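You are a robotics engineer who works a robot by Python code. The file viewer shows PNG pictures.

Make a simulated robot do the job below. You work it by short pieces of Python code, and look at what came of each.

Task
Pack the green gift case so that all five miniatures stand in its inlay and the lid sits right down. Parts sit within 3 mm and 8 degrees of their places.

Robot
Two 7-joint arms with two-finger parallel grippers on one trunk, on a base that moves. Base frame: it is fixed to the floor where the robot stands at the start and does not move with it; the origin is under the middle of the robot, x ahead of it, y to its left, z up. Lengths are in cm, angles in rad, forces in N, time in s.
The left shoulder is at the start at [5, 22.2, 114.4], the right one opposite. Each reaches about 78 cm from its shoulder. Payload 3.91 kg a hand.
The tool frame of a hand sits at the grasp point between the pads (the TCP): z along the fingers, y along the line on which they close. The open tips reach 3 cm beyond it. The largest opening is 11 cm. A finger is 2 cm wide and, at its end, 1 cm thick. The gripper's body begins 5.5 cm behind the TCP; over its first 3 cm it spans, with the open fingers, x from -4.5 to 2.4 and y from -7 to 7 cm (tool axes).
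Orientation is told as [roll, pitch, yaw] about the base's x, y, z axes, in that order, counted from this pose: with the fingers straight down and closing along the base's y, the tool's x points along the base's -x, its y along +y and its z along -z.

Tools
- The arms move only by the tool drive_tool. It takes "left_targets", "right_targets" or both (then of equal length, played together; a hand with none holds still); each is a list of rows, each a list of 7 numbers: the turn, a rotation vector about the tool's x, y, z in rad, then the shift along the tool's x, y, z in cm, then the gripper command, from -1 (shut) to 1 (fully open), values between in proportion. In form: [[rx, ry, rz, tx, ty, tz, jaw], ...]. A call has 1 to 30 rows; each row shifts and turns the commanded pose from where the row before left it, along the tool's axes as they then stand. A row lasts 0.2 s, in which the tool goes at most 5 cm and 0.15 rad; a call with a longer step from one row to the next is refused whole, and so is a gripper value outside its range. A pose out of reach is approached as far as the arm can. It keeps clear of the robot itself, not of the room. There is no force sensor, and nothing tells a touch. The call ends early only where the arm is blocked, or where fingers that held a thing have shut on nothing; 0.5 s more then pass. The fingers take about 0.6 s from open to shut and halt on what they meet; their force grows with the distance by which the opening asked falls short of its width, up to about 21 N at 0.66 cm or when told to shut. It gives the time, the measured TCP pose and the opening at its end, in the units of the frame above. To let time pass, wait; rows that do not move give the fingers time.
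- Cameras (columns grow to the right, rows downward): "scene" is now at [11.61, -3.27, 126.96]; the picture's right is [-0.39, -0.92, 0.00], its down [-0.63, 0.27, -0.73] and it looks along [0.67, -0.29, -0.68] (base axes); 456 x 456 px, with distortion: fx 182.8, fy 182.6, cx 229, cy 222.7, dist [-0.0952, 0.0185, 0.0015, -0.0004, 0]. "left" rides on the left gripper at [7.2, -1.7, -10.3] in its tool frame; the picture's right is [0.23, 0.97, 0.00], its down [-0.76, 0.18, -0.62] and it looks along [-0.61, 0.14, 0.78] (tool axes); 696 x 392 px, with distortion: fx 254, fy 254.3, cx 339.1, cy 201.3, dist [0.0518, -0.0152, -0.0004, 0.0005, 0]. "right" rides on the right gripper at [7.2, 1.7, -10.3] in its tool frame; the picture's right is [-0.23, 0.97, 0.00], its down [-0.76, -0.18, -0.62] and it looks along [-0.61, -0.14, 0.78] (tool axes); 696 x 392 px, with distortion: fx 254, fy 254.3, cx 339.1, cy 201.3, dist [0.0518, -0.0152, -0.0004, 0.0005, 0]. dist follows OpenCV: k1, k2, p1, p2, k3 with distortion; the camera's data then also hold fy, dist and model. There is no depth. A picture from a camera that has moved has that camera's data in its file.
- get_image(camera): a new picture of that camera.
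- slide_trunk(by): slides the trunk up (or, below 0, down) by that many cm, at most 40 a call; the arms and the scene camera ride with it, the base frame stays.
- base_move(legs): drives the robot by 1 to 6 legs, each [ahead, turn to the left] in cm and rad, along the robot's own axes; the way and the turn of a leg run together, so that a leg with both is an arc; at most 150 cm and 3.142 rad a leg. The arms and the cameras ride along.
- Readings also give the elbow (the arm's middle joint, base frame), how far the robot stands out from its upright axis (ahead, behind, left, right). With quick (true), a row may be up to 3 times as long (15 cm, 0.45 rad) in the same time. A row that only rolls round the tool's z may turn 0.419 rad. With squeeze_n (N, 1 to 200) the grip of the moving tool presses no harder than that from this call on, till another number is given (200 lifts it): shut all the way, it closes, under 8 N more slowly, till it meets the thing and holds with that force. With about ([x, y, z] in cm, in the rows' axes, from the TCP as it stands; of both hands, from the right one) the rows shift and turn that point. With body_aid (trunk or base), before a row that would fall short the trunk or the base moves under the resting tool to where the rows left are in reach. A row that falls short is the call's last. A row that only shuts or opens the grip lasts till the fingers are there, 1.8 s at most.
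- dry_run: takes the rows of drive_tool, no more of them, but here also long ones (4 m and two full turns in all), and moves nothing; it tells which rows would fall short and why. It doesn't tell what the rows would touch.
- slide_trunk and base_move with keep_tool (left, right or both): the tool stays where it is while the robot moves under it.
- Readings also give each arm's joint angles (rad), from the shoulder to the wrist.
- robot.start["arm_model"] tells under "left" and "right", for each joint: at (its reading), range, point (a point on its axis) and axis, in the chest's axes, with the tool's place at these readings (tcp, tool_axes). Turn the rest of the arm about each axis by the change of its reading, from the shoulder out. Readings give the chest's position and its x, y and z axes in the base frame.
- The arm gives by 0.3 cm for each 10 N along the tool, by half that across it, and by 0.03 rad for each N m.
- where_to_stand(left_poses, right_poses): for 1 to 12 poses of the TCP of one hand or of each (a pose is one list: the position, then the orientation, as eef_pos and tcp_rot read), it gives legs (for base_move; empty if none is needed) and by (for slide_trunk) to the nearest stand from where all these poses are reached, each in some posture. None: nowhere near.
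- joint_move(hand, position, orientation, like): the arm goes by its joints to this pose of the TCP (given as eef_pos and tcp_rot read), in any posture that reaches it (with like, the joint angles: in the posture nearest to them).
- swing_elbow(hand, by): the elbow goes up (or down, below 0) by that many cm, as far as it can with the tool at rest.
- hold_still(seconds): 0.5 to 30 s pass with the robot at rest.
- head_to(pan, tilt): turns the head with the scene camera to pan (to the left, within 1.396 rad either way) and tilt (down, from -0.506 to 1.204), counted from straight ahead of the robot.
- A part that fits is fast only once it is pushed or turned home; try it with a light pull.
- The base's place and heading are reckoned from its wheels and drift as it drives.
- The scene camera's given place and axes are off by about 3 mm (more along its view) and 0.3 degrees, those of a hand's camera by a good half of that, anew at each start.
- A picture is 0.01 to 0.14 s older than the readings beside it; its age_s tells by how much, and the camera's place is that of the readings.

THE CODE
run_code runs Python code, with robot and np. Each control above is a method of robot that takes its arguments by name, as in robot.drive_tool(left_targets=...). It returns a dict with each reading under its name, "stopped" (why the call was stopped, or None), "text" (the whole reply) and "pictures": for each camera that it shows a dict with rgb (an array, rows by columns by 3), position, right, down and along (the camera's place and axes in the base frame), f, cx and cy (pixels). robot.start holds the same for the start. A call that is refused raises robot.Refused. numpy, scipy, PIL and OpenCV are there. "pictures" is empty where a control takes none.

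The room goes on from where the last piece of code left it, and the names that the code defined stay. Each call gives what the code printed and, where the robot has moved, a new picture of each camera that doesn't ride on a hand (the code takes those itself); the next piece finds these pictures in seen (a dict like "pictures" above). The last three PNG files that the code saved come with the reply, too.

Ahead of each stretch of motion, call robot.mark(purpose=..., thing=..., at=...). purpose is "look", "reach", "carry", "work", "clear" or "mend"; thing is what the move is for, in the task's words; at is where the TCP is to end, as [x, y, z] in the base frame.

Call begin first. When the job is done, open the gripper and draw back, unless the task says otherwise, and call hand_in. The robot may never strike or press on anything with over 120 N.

Request:
begin()

```text
The code runs in /workdir/runs/start0.
t: 0.0
left_eef_pos: [34.1, -1.39, 108.33]
left_tcp_rot: [-0.001, 0.0, 0.0]
left_gripper_width: 11.0
left_joint angles: [1.805, 0.223, -1.382, 1.796, -1.29, 1.749, -1.522]
left_elbow: [33.65, 27.07, 121.7]
right_eef_pos: [32.81, -38.82, 102.88]
right_tcp_rot: [0.0, 0.0, 0.0]
right_gripper_width: 11.03
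right_joint angles: [-0.063, 1.695, 0.253, 2.072, -1.37, 1.676, -2.611]
right_elbow: [7.16, -51.79, 118.39]
trunk travel left (down, up): [-38.6, 9.6]
robot x, y, heading: [-0.1, -0.02, 0.002]
stands out: [40.1, 29.3, 32.3, 58.2]
chest position: [-0.06, -0.05, 114.44]
chest axes: [[1.0, 0.0, 0.0], [0.0, 1.0, 0.0], [0.0, 0.0, 1.0]]
head pan, tilt: [-0.407, 0.752]
at 0 s; pictures: scene
```

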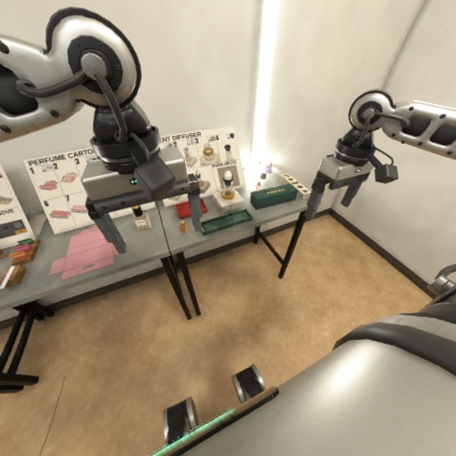

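```python
from PIL import Image
import cv2
print(robot.start.keys())
print(robot.start['arm_model'])
def save(name,rgb,scale=1,crop=None):
    im=Image.fromarray(np.asarray(rgb).astype(np.uint8))
    if crop: im=im.crop(crop)
    if scale!=1: im=im.resize((int(im.width*scale),int(im.height*scale)),Image.LANCZOS)
    im.save(name)
pics={}
for c in ['scene','left','right']:
    r=robot.get_image(camera=c)
    pics[c]=r['pictures'][c]
    print({k:v for k,v in pics[c].items() if k!='rgb'})
save('s.png',pics['scene']['rgb'],5,(140,110,340,260))
save('l.png',pics['left']['rgb'],2)
save('r.png',pics['right']['rgb'],2)
```

```text
dict_keys(['stopped', 'text', 't', 'left_eef_pos', 'left_tcp_rot', 'left_gripper_width', 'left_joint angles', 'left_elbow', 'right_eef_pos', 'right_tcp_rot', 'right_gripper_width', 'right_joint angles', 'right_elbow', 'trunk travel left (down, up)', 'robot x, y, heading', 'stands out', 'chest position', 'chest axes', 'head pan, tilt', 'pictures', 'arm_model'])
{'left': {'at': [1.80519, 0.22427, -1.38178, 1.79612, -1.28997, 1.74865, -1.52228], 'range': [[-1.15192, 2.96706], [-0.40143, 2.56563], [-2.56563, 2.56563], [0.03491, 2.51327], [-2.86234, 2.86234], [-2.00713, 2.00713], [-3.00197, 3.00197]], 'point': [[5.0, 15.78, 0.0], [5.0, 22.22, 0.0], [13.47, 24.21, 2.02], [33.56, 26.93, 7.21], [35.05, 17.87, 9.38], [34.12, -1.38, 12.85], [34.12, -1.38, 7.35]], 'axis': [[0.0, -1.0, 0.0], [-0.2323, 0.0, 0.9726], [-0.9483, -0.2223, -0.2265], [0.2688, -0.1832, -0.9456], [0.0475, 0.9831, -0.177], [0.9988, -0.0482, 0.0001], [-0.0001, 0.0001, 1.0]], 'slides': [False, False, False, False, False, False, False], 'tcp': [34.12, -1.38, -6.15], 'tool_axes': [[-1.0, -0.0003, -0.0001], [-0.0003, 1.0, -0.0001], [0.0001, -0.0001, -1.0]]}, 'right': {'at': [-0.06231, 1.69489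, 0.25307, 2.07205, -1.37008, 1.67621, -2.61084], 'range': [[-1.15192, 2.96706], [-0.40143, 2.56563], [-2.56563, 2.56563], [0.03491, 2.51327], [-2.86234, 2.86234], [-2.00713, 2.00713], [-3.00197, 3.00197]], 'point': [[5.0, -15.78, 0.0], [5.0, -22.22, 0.0], [5.07, -31.08, 1.1], [7.19, -51.69, 4.05], [16.05, -48.76, 5.42], [32.84, -38.89, 7.48], [32.84, -38.89, 1.98]], 'axis': [[0.0, -1.0, 0.0], [-0.9981, 0.0, 0.0622], [0.0077, -0.9923, 0.1235], [-0.1901, 0.1198, 0.9744], [0.8573, 0.5039, 0.1053], [-0.5068, 0.8621, -0.0001], [0.0001, -0.0001, -1.0]], 'slides': [False, False, False, False, False, False, False], 'tcp': [32.84, -38.89, -11.52], 'tool_axes': [[-1.0, -0.0007, -0.0001], [-0.0007, 1.0, -0.0001], [0.0001, -0.0001, -1.0]]}}
{'position': array([ 11.61,  -3.27, 126.96]), 'right': array([-0.3949, -0.9187,  0.    ]), 'down': array([-0.6273,  0.2696, -0.7307]), 'along': array([ 0.6713, -0.2886, -0.6828]), 'f': 182.8, 'cx': 229.0, 'cy': 222.7, 'fy': 182.6, 'dist': array([-0.0952,  0.0185,  0.0015, -0.0004,  0.    ]), 'model': 'radial', 'age_s': 0.114}
{'position': array([ 26.82,  -3.14, 118.62]), 'right': array([-2.278e-01,  9.737e-01,  5.000e-04]), 'down': array([0.7617, 0.1779, 0.623 ]), 'along': array([ 0.6066,  0.1423, -0.7821]), 'f': 254.0, 'cx': 339.1, 'cy': 201.3, 'fy': 254.3, 'dist': array([ 0.0518, -0.0152, -0.0004,  0.0005,  0.    ]), 'model': 'radial', 'age_s': 0.122}
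{'position': array([ 25.68, -37.07, 113.2 ]), 'right': array([0.2268, 0.9739, 0.0015]), 'down': array([ 0.7617, -0.1783,  0.623 ]), 'along': array([ 0.607 , -0.1401, -0.7823]), 'f': 254.0, 'cx': 339.1, 'cy': 201.3, 'fy': 254.3, 'dist': array([ 0.0518, -0.0152, -0.0004,  0.0005,  0.    ]), 'model': 'radial', 'age_s': 0.111}
at 0 s; pictures: s.png, l.png, r.png
```

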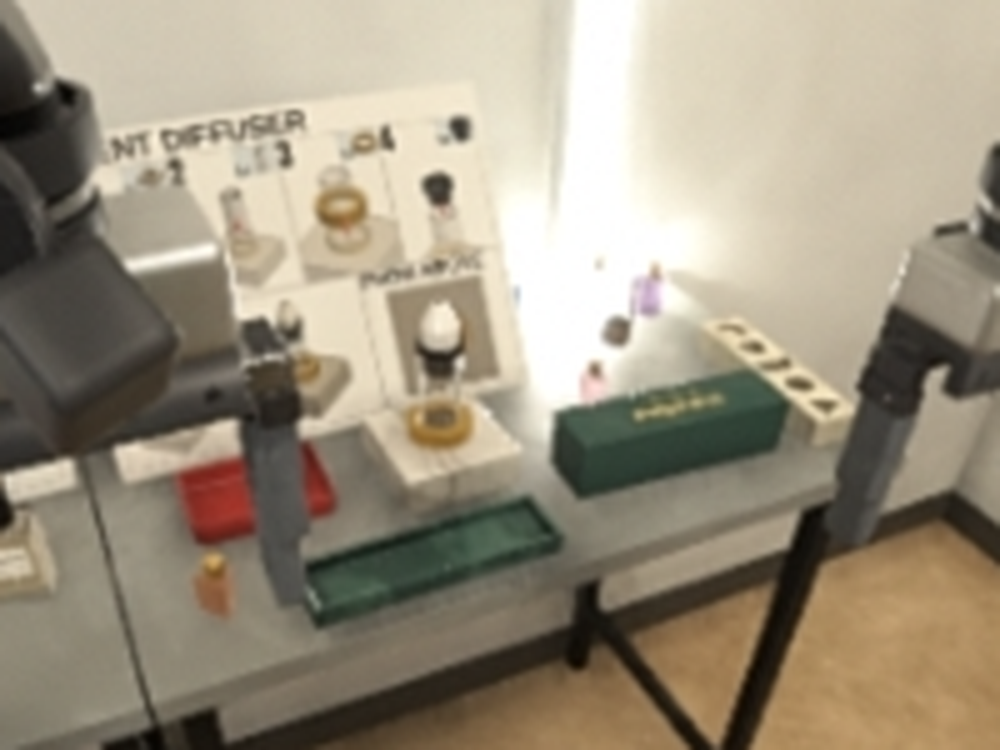

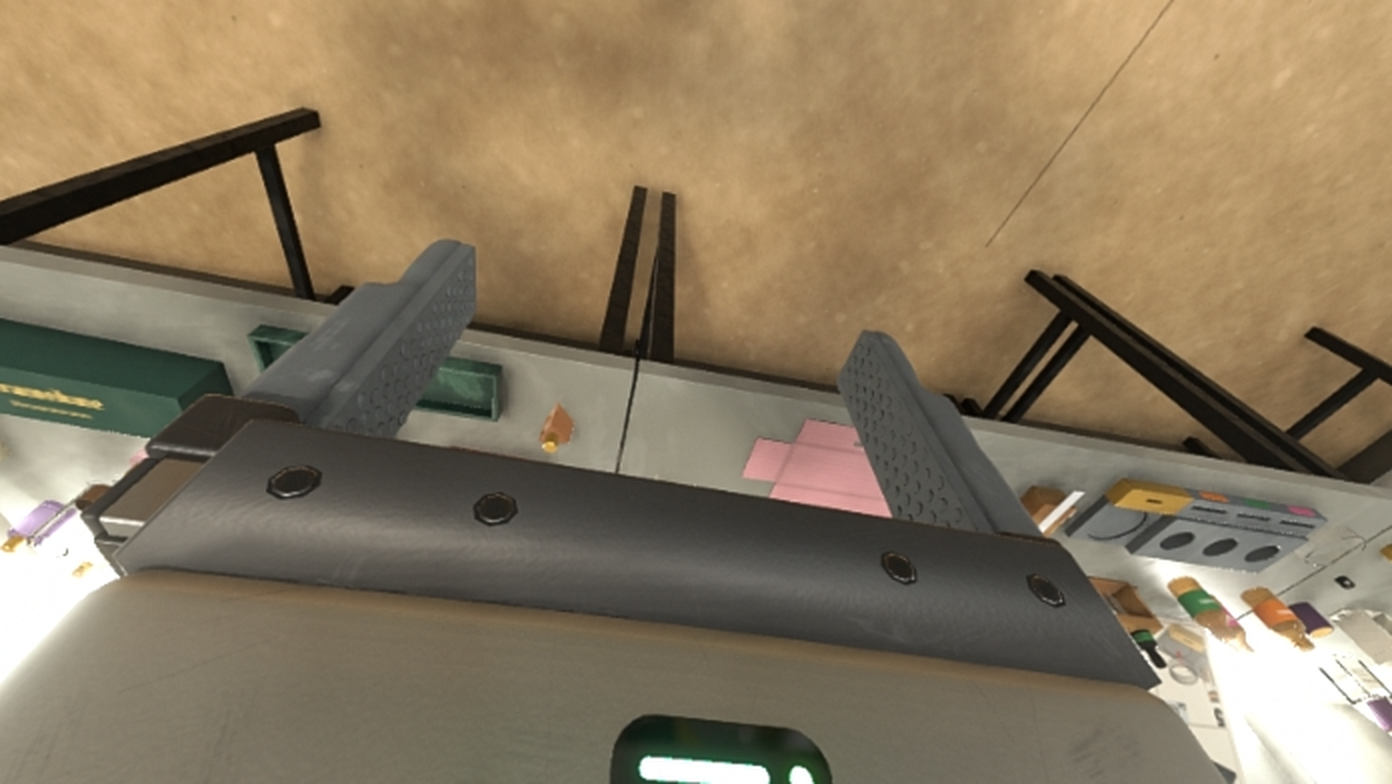

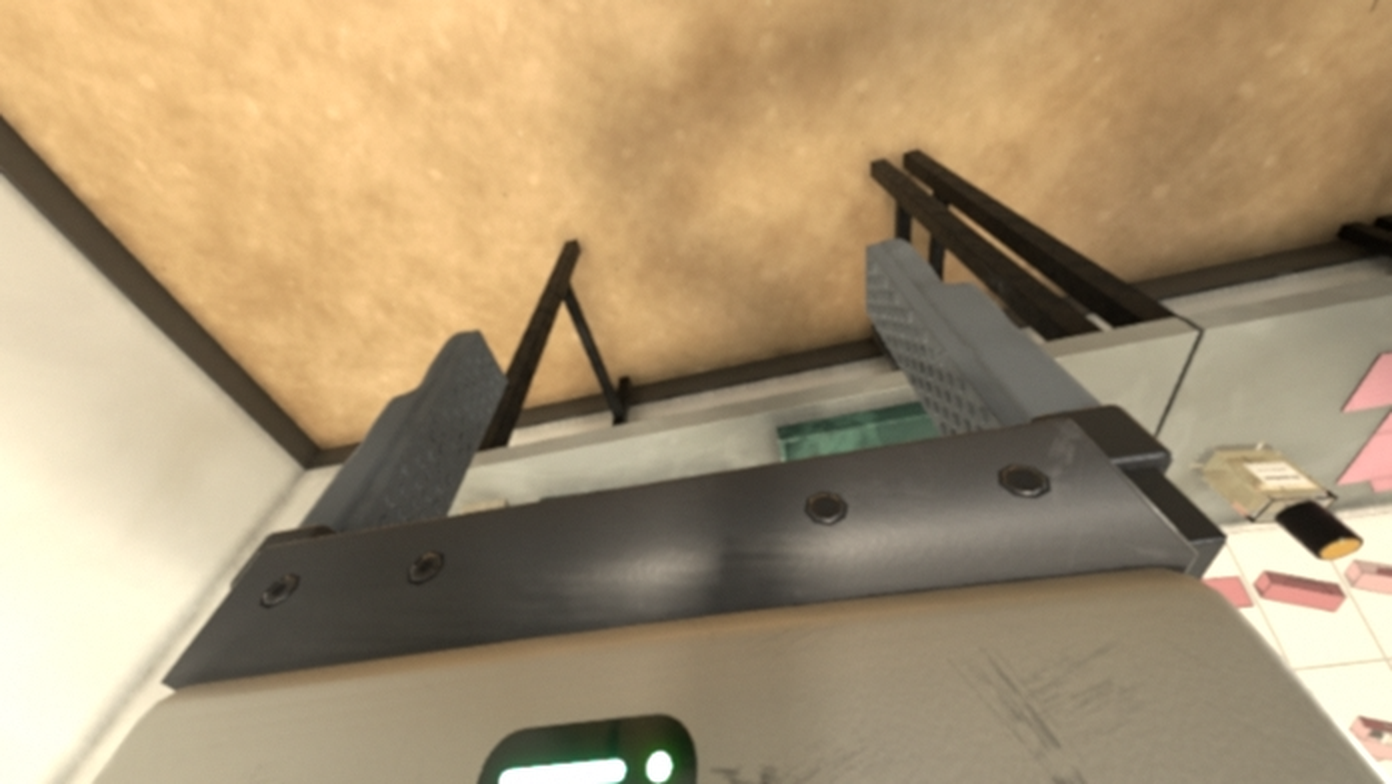

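```python
from scipy.spatial.transform import Rotation as Rot
np.set_printoptions(precision=3,suppress=True)
def KD(p): return np.array([[p['f'],0,p['cx']],[0,p.get('fy',p['f']),p['cy']],[0,0,1.]]),np.array(p['dist'],float)
def CR(p): return np.stack([p['right'],p['down'],p['along']],1)
def ray(p,uv):
    K,D=KD(p)
    n=cv2.undistortPointsIter(np.array([[uv]],float),K,D,None,None,(cv2.TERM_CRITERIA_COUNT|cv2.TERM_CRITERIA_EPS,100,1e-9))[0,0]
    d=CR(p)@np.array([n[0],n[1],1]); return np.array(p['position'],float),d/np.linalg.norm(d)
def onz(p,uv,z):
    o,d=ray(p,uv); return o+d*(z-o[2])/d[2]
def proj(p,P):
    P=np.atleast_2d(np.array(P,float)); K,D=KD(p)
    c=(P-p['position'])@CR(p)
    x=c[:,0]/c[:,2]; y=c[:,1]/c[:,2]; r2=x*x+y*y
    k=1+D[0]*r2+D[1]*r2**2+D[4]*r2**3
    xd=x*k+2*D[2]*x*y+D[3]*(r2+2*x*x); yd=y*k+D[2]*(r2+2*y*y)+2*D[3]*x*y
    return np.stack([K[0,0]*xd+K[0,2],K[1,1]*yd+K[1,2]],1)
def tri(obs):
    A=np.zeros((3,3));b=np.zeros(3);rs=[]
    for p,uv in obs:
        o,d=ray(p,uv);M=np.eye(3)-np.outer(d,d);A+=M;b+=M@o;rs.append((o,M))
    X=np.linalg.solve(A,b)
    return X,[round(float(np.linalg.norm(M@(X-o))),2) for o,M in rs]
S0,L0,R0=pics['scene'],pics['left'],pics['right']
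# table joint front edge
print(tri([(L0,(637/2,358/2)),(R0,(1201/2,331/2)),(S0,(140+150/5,110+725/5))]))
print(tri([(L0,(551/2,443/2)),(S0,(140+213/5,110+563/5))]))
print(tri([(L0,(10/2,545/2)),(S0,(140+655/5,110+270/5))]))
def top(p,z,x0,x1,y0,y1,s=10):
    xs=np.arange(x1,x0,-1/s); ys=np.arange(y1,y0,-1/s)
    Y,X=np.meshgrid(ys,xs)
    P=np.stack([X.ravel(),Y.ravel(),np.full(X.size,z)],1)
    uv=proj(p,P); c=(P-p['position'])@CR(p)
    bad=(c[:,2]<=0)|(np.hypot(c[:,0],c[:,1])>c[:,2]*2.0)
    uv[bad]=-10
    uv=uv.reshape(X.shape+(2,)).astype(np.float32)
    return cv2.remap(np.ascontiguousarray(p['rgb']).astype(np.uint8),uv[...,0],uv[...,1],cv2.INTER_CUBIC)
def grid(im,x0,x1,y0,y1,s,step=5):
    im=im.copy(); ov=im.copy()
    for x in np.arange(np.ceil(x0/step)*step,x1,step):
        r=int(round((x1-x)*s)); cv2.line(ov,(0,r),(im.shape[1],r),(0,120,255),1); cv2.putText(im,'%g'%x,(2,r-2),0,0.45,(255,0,0),1); cv2.putText(ov,'%g'%x,(2,r-2),0,0.45,(255,0,0),1)
    for y in np.arange(np.ceil(y0/step)*step,y1,step):
        c=int(round((y1-y)*s)); cv2.line(ov,(c,0),(c,im.shape[0]),(0,120,255),1); cv2.putText(im,'%g'%y,(c+2,12),0,0.45,(255,0,0),1); cv2.putText(ov,'%g'%y,(c+2,12),0,0.45,(255,0,0),1)
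    return cv2.addWeighted(im,0.6,ov,0.4,0)
```

```text
(array([56.496, -0.063, 74.922]), [0.71, 1.1, 0.92])
(array([63.157, -7.192, 81.624]), [0.34, 0.34])
(array([ 86.126, -59.343,  85.108]), [0.29, 0.29])
at 0 s; pictures: none, as the robot has not moved
```

```python
a=(40,115,-90,20)
save('t.png',grid(top(S0,75,*a,10),*a,10,10))
save('t2.png',grid(top(L0,75,*a,10),*a,10,10))
save('s.png',S0['rgb'],10,(230,150,320,215))
```

```text
at 0 s; pictures: t.png, t2.png, s.png
```

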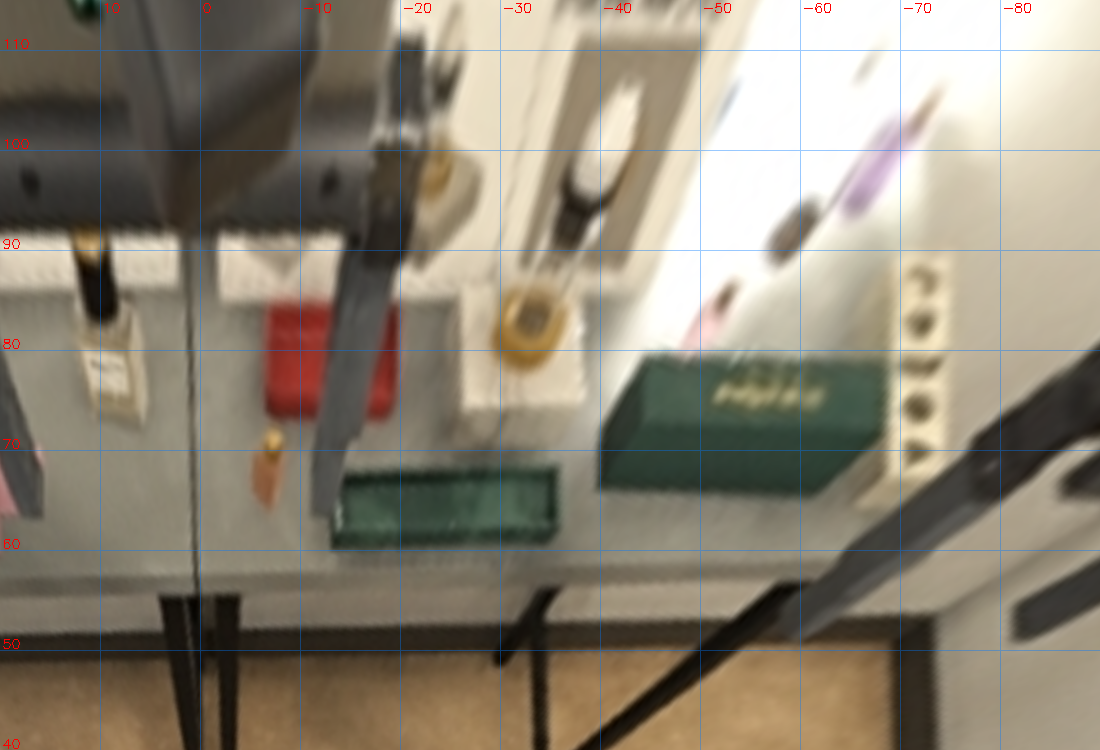

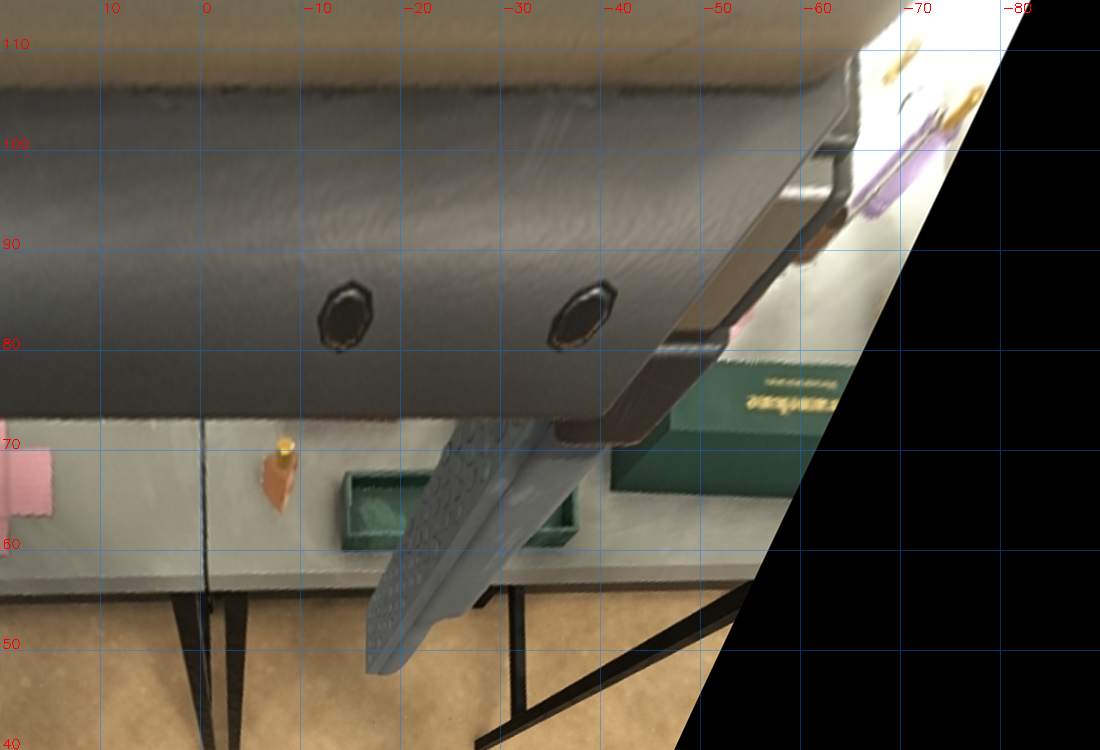

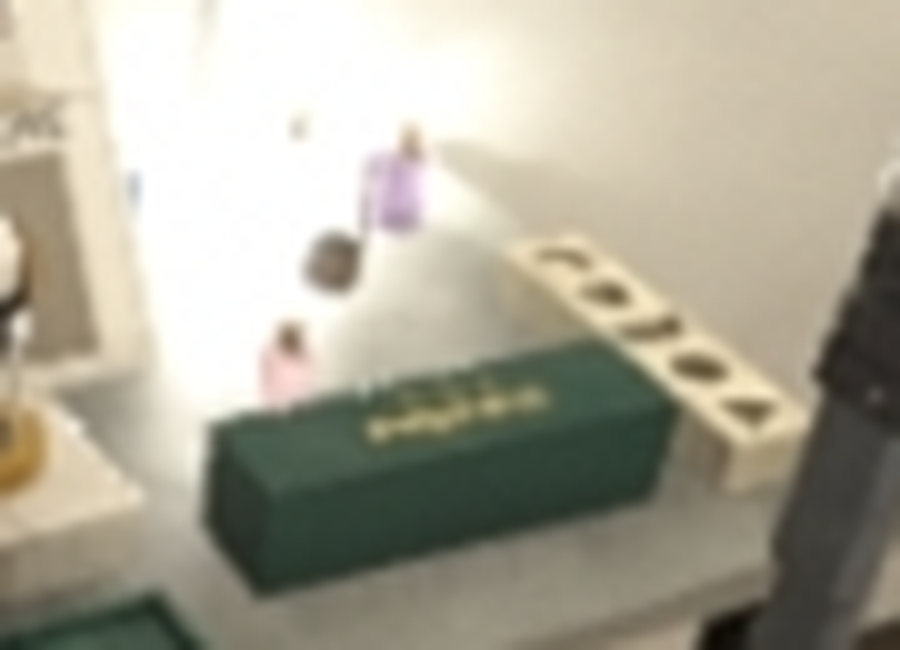

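```python
for n,uv in dict(wall1=(330,214),wall2=(420,292),leg1=(189,319),leg2=(197,316),leg3=(281,277),leg4=(254,243),back=(100,296)).items():
    print(n,onz(S0,uv,0))
for n,uv in dict(corner=(318/2,447/2),wall=(0,115/2),leg=(572/2,243/2),leg2=(878/2,163/2),back=(860/2,341/2)).items():
    print(n,onz(R0,uv,0))
save('s.png',S0['rgb'],2.5)
print(robot.where_to_stand(right_poses=[[64,-25,82,0,0,0],[94,-65,82,0,0,0],[75,-68,78,0,0,0],[79,-49,82,0,0,0]],left_poses=[[65,-7,82,0,0,0],[64,-25,82,0,0,0]]))
```

```text
wall1 [ 105.373 -165.322    0.   ]
wall2 [   4.934 -162.972    0.   ]
leg1 [61.008  4.321  0.   ]
leg2 [60.874 -1.17   0.   ]
leg3 [ 63.319 -69.714   0.   ]
leg4 [102.523 -67.156   0.   ]
back [101.12   62.467   0.   ]
corner [ 105.501 -166.092    0.   ]
wall [  15.964 -167.421    0.   ]
leg [ 63.067 -70.31    0.   ]
leg2 [61.87  -3.358  0.   ]
back [104.441  -7.044   0.   ]
{'stopped': None, 'text': 'legs: [[0.0, -0.675], [48.02, 0.0], [0.0, 1.199]]\nby: 0.0', 'legs': [[0.0, -0.675], [48.02, 0.0], [0.0, 1.199]], 'by': 0.0, 'pictures': {}}
at 0 s; pictures: scene, s.png
```

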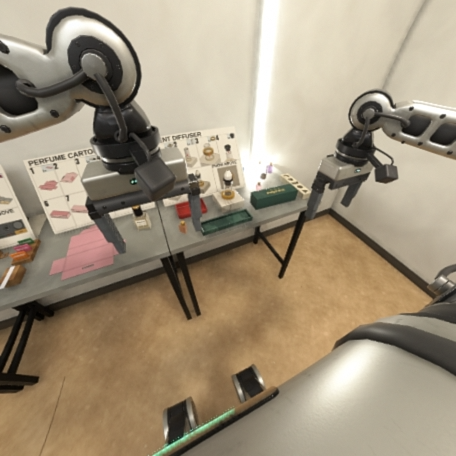

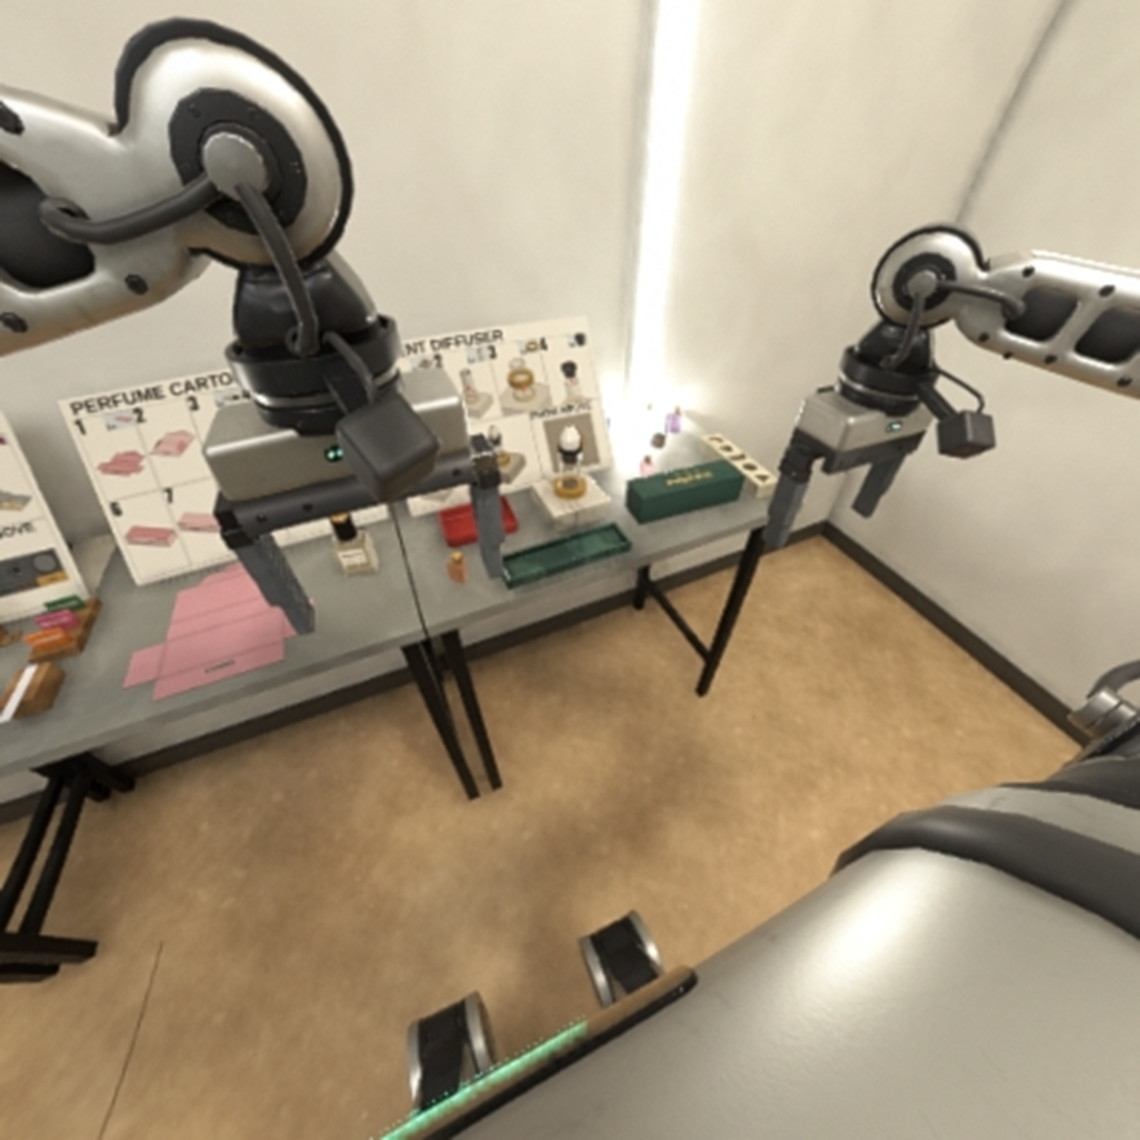

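```python
robot.mark(purpose="reach",thing="the table with the gift case and its parts",at=[63,-76,103])
r=robot.base_move(legs=[[0,-0.89],[47.6,0],[0,0.89]])
print(r['text'])
r=robot.head_to(pan=-0.05,tilt=0.95)
print(r['text'])
last=r
for c in ['scene','left','right']:
    pics[c]=robot.get_image(camera=c)['pictures'][c]
S1,L1,R1=pics['scene'],pics['left'],pics['right']
save('s.png',S1['rgb'],2.5);save('l.png',L1['rgb'],2);save('r.png',R1['rgb'],2)
```

```text
t: 7.5
left_eef_pos: [65.16, -38.34, 108.33]
left_tcp_rot: [0.001, 0.001, 0.009]
left_gripper_width: 11.0
left_joint angles: [1.805, 0.223, -1.381, 1.794, -1.29, 1.749, -1.524]
left_elbow: [64.3, -9.88, 121.44]
right_eef_pos: [64.16, -75.83, 102.92]
right_tcp_rot: [0.0, 0.001, 0.01]
right_gripper_width: 11.03
right_joint angles: [-0.063, 1.698, 0.251, 2.072, -1.368, 1.674, -2.611]
right_elbow: [38.48, -88.84, 118.81]
trunk travel left (down, up): [-38.6, 9.6]
robot x, y, heading: [30.65, -37.03, 0.005]
stands out: [40.1, 29.3, 32.2, 58.2]
chest position: [31.04, -37.25, 114.34]
chest axes: [[1.0, 0.0082, 0.0001], [-0.0082, 1.0, 0.0002], [-0.0001, -0.0002, 1.0]]
head pan, tilt: [-0.407, 0.752]
t: 8.8
left_eef_pos: [65.17, -38.3, 108.33]
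left_tcp_rot: [0.001, 0.001, 0.009]
left_gripper_width: 11.0
left_joint angles: [1.805, 0.223, -1.381, 1.794, -1.29, 1.749, -1.524]
left_elbow: [64.3, -9.88, 121.44]
right_eef_pos: [64.19, -75.79, 102.91]
right_tcp_rot: [0.0, 0.001, 0.01]
right_gripper_width: 11.03
right_joint angles: [-0.063, 1.698, 0.251, 2.072, -1.368, 1.672, -2.611]
right_elbow: [38.48, -88.84, 118.81]
trunk travel left (down, up): [-38.6, 9.6]
robot x, y, heading: [30.65, -37.03, 0.005]
stands out: [40.1, 29.3, 32.2, 58.2]
chest position: [31.04, -37.22, 114.34]
chest axes: [[1.0, 0.0086, 0.0], [-0.0086, 1.0, 0.0], [0.0, 0.0, 1.0]]
head pan, tilt: [-0.051, 0.951]
at 9 s; pictures: scene, s.png, l.png, r.png
```

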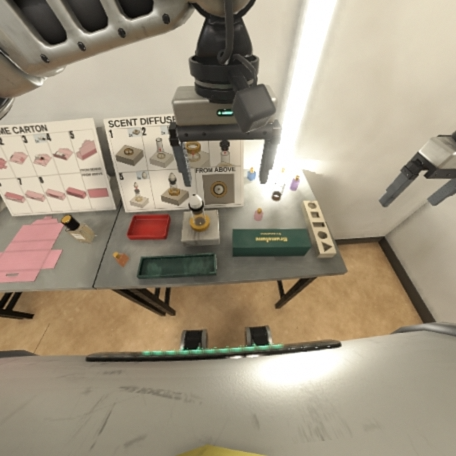

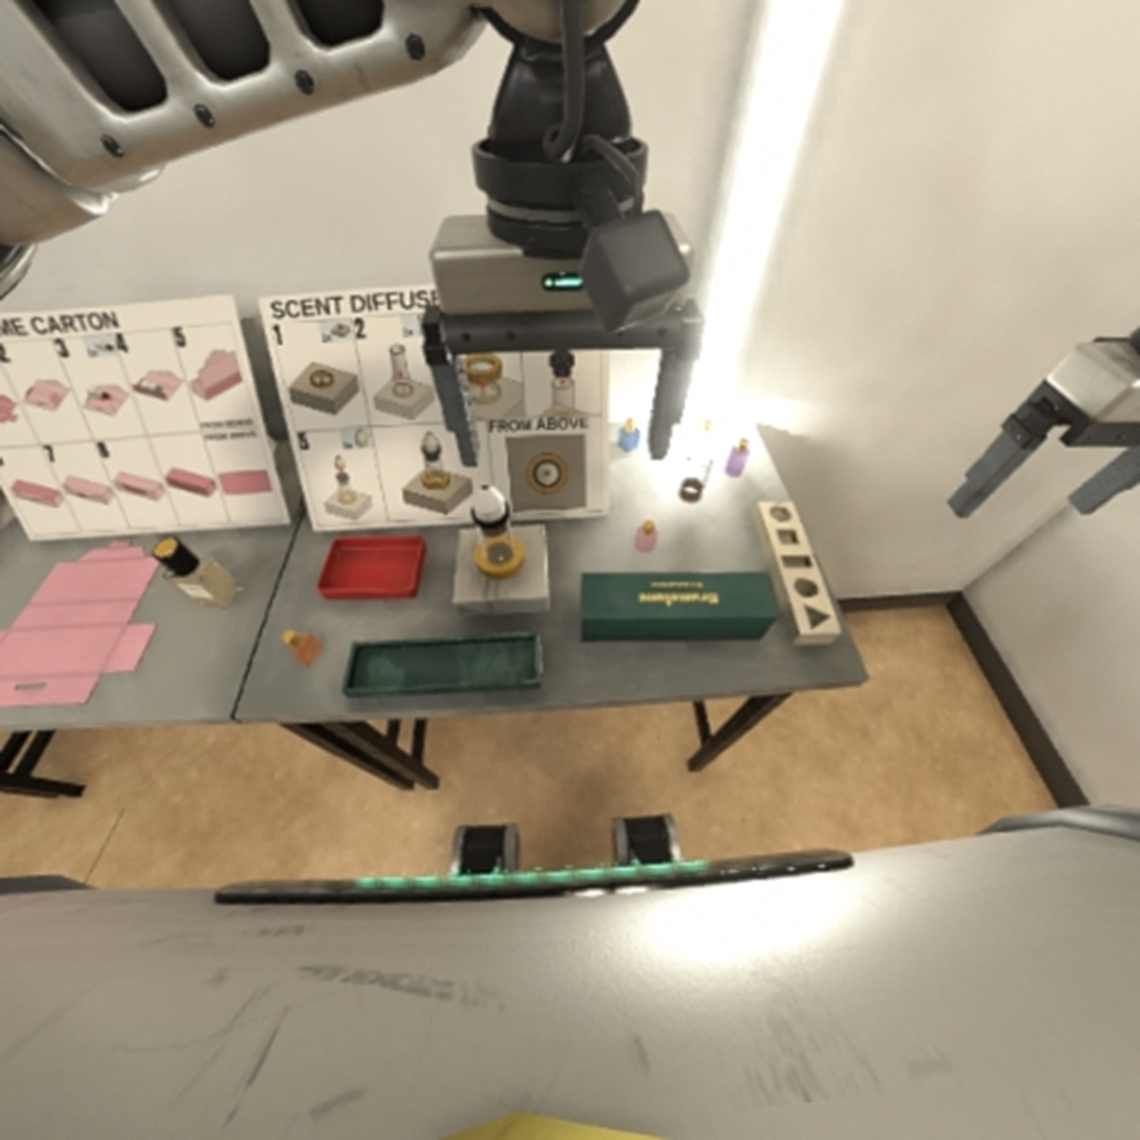

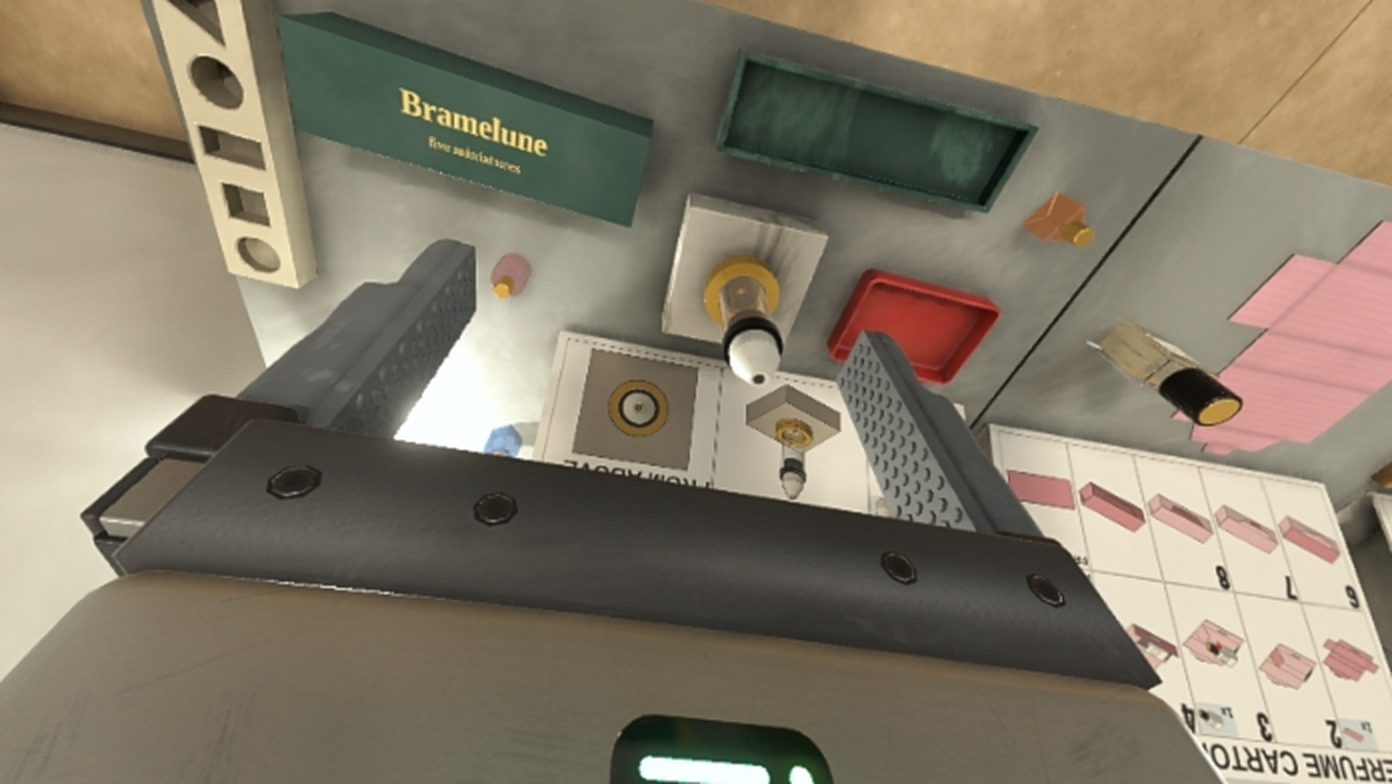

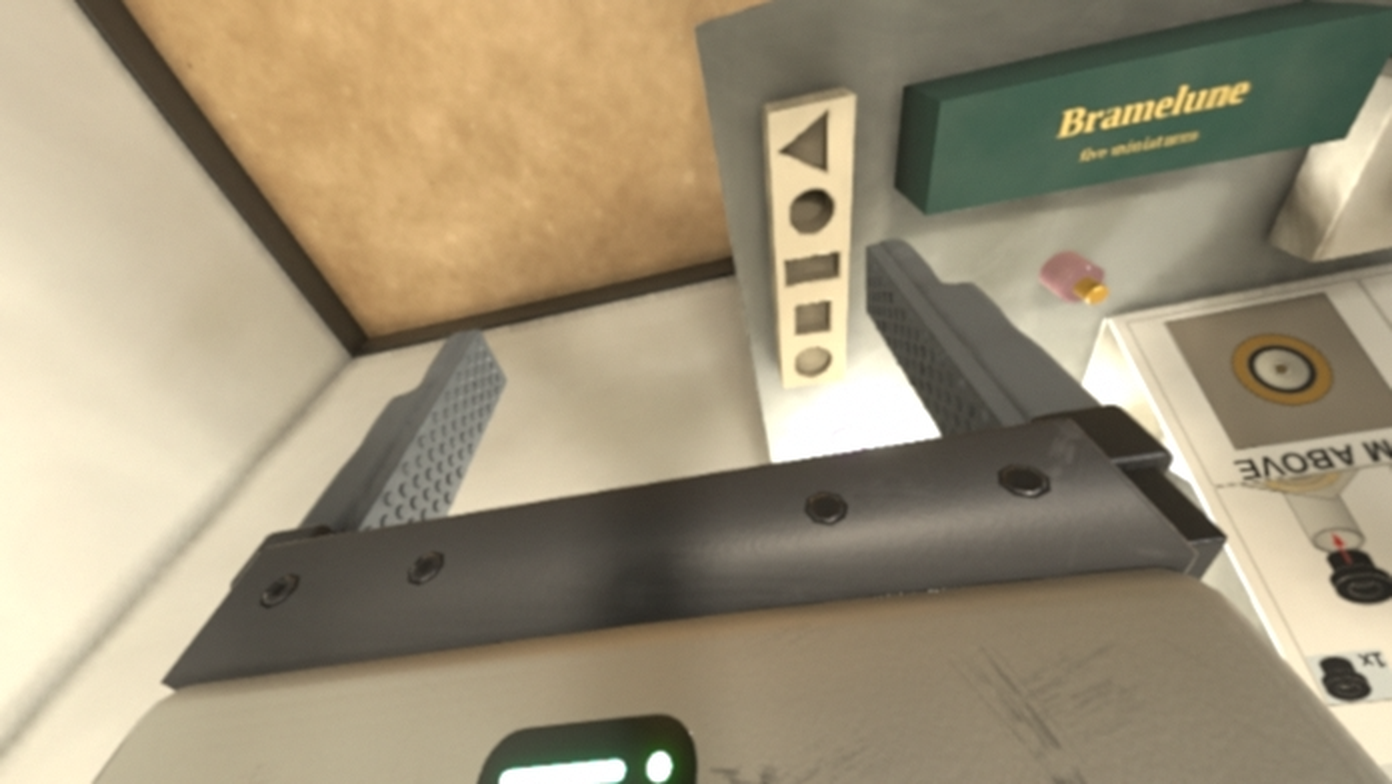

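```python
def zoom(name,p,box,s,pts=None,lines=None,gamma=1,tick=10):
    rgb=p['rgb'] if isinstance(p,dict) else p
    x0,y0,x1,y1=box
    im=np.asarray(rgb).astype(np.float32)
    M=np.array([[s,0,-x0*s],[0,s,-y0*s]],np.float32)   # pixel centre u -> (u-x0)*s
    im=cv2.warpAffine(im,M,(int((x1-x0)*s),int((y1-y0)*s)),flags=cv2.INTER_CUBIC)
    im=(255*(np.clip(im,0,255)/255)**gamma).astype(np.uint8).copy()
    for u in range(int(np.ceil(x0/tick)*tick),int(x1),tick):
        c=int((u-x0)*s); cv2.line(im,(c,0),(c,6),(255,0,0),1); cv2.putText(im,str(u),(c-10,18),0,0.35,(255,0,0),1)
    for v in range(int(np.ceil(y0/tick)*tick),int(y1),tick):
        c=int((v-y0)*s); cv2.line(im,(0,c),(6,c),(255,0,0),1); cv2.putText(im,str(v),(8,c+4),0,0.35,(255,0,0),1)
    cols=[(255,0,0),(0,80,255),(0,200,0),(255,0,255),(0,220,220),(255,160,0)]
    if lines is not None:
        for i,l in enumerate(lines):
            q=((np.array(l)-[x0,y0])*s*16).astype(np.int32)
            cv2.polylines(im,[q],False,cols[i%6],1,cv2.LINE_AA,4)
    if pts is not None:
        for q in pts:
            q=((np.array(q)-[x0,y0])*s).round().astype(int); cv2.drawMarker(im,tuple(int(v) for v in q),(255,0,0),0,9,1)
    Image.fromarray(im).save(name)
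def avg(c,n=6):
    ps=[robot.get_image(camera=c)['pictures'][c] for i in range(n)]
    p=dict(ps[-1]); p['rgb']=np.mean([q['rgb'].astype(np.float32) for q in ps],0)
    p['sd']=float(np.mean(np.std([q['rgb'].astype(np.float32) for q in ps],0)))
    return p
S1,L1,R1=avg('scene'),avg('left'),avg('right')
print(S1['sd'],L1['sd'],R1['sd'])
zoom('s.png',S1,(230,155,345,265),9,gamma=2)
zoom('r.png',R1,(360,30,580,210),6)
zoom('l.png',L1,(340,10,560,140),6)
```

```text
0.6597930788993835 4.938464164733887 4.372433662414551
at 9 s; pictures: s.png, r.png, l.png
```

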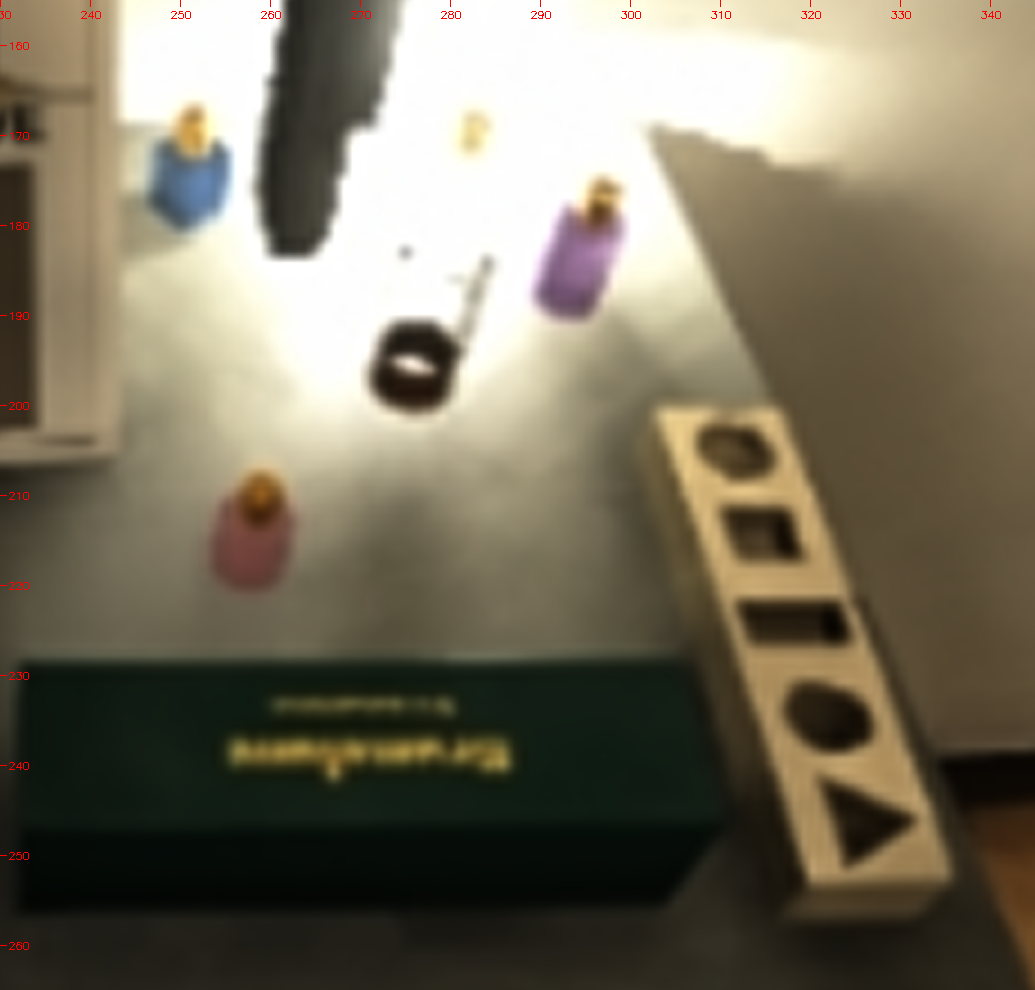

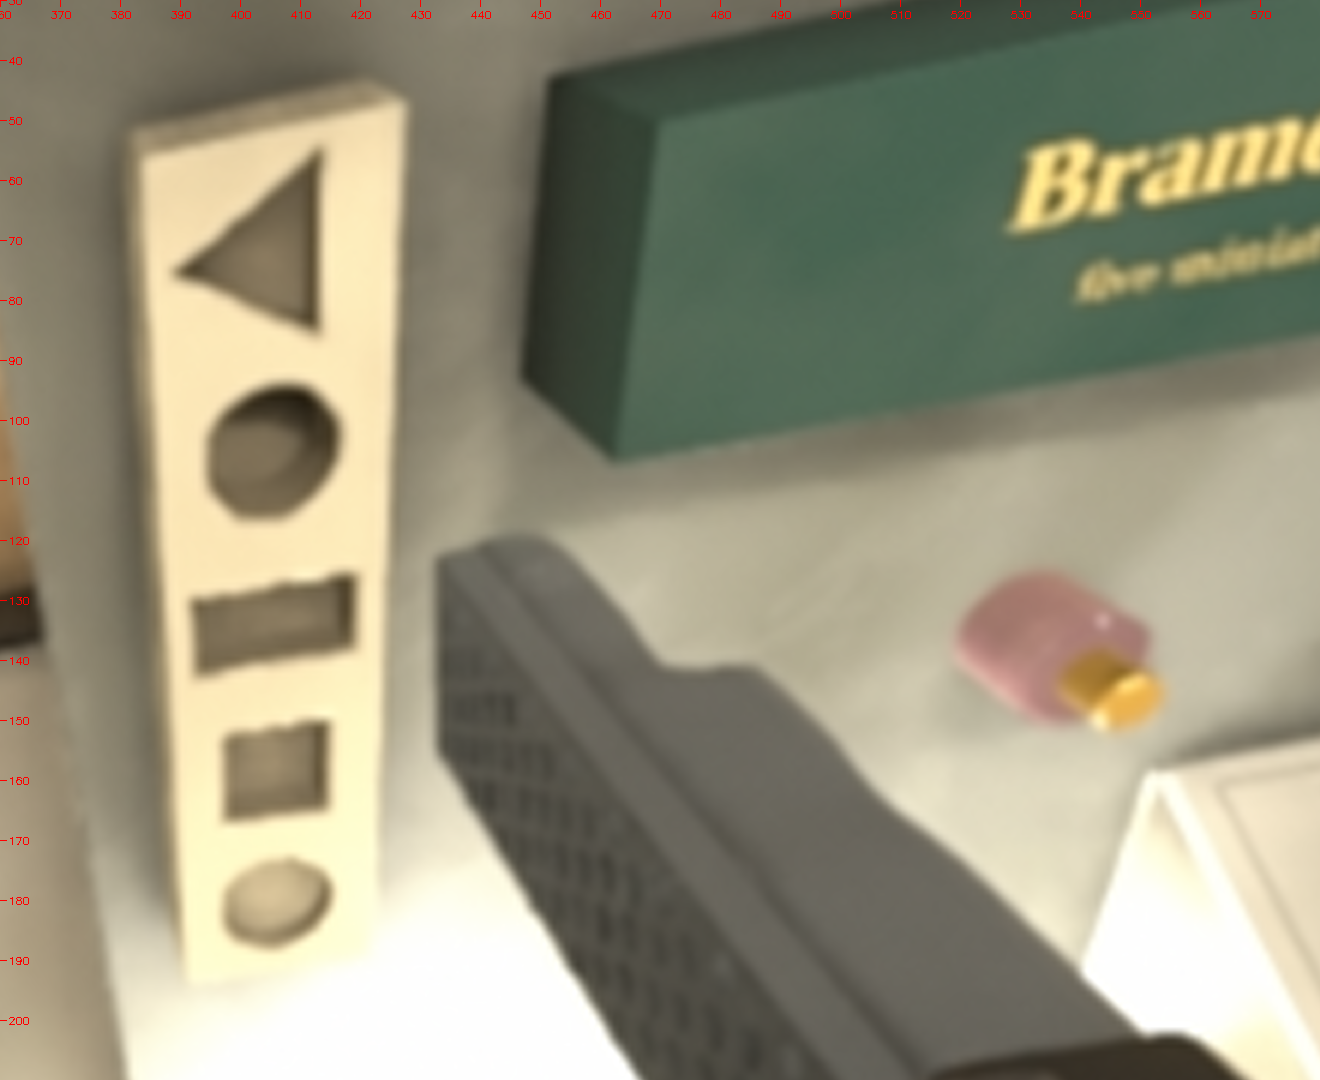

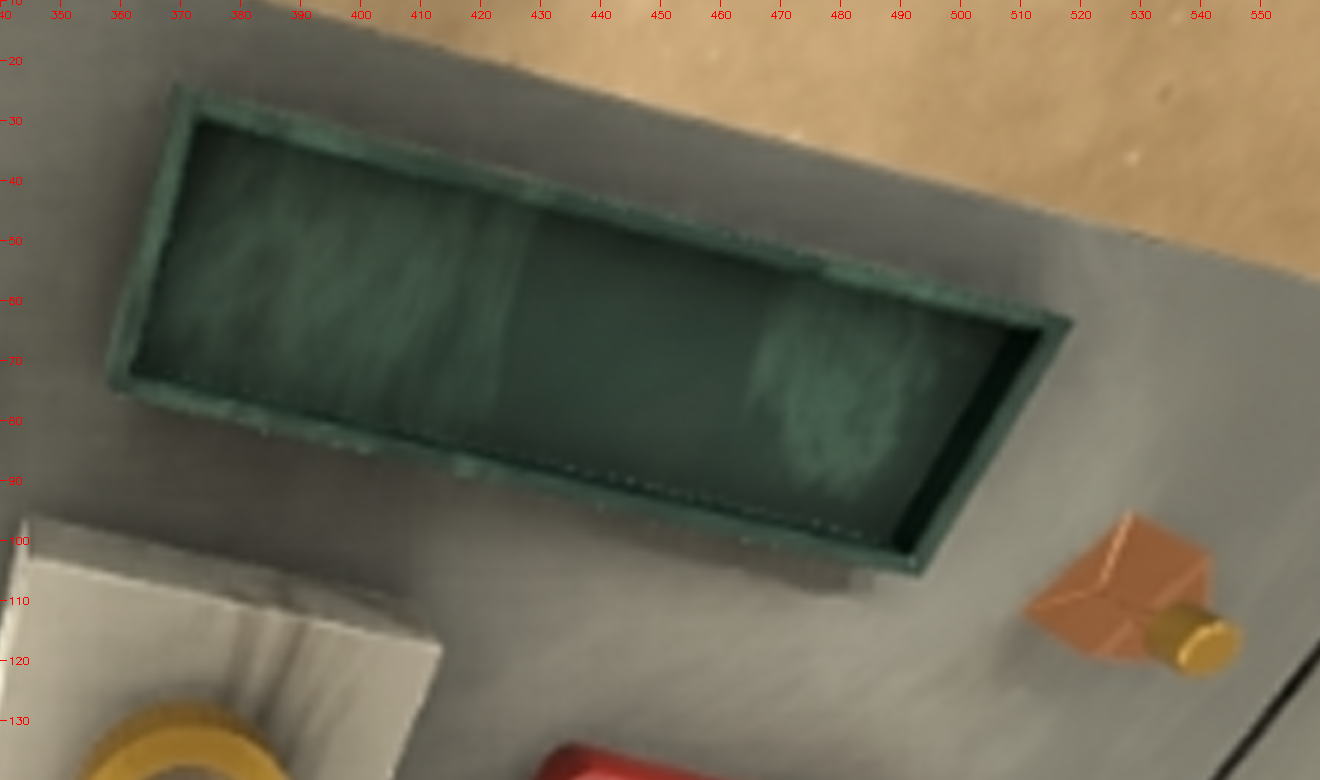

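```python
zoom('l.png',L1,(60,0,340,160),5)
zoom('s.png',S1,(105,235,225,295),10,gamma=0.7)
zoom('r.png',R1,(430,0,696,130),5)
```

```text
at 9 s; pictures: l.png, s.png, r.png
```

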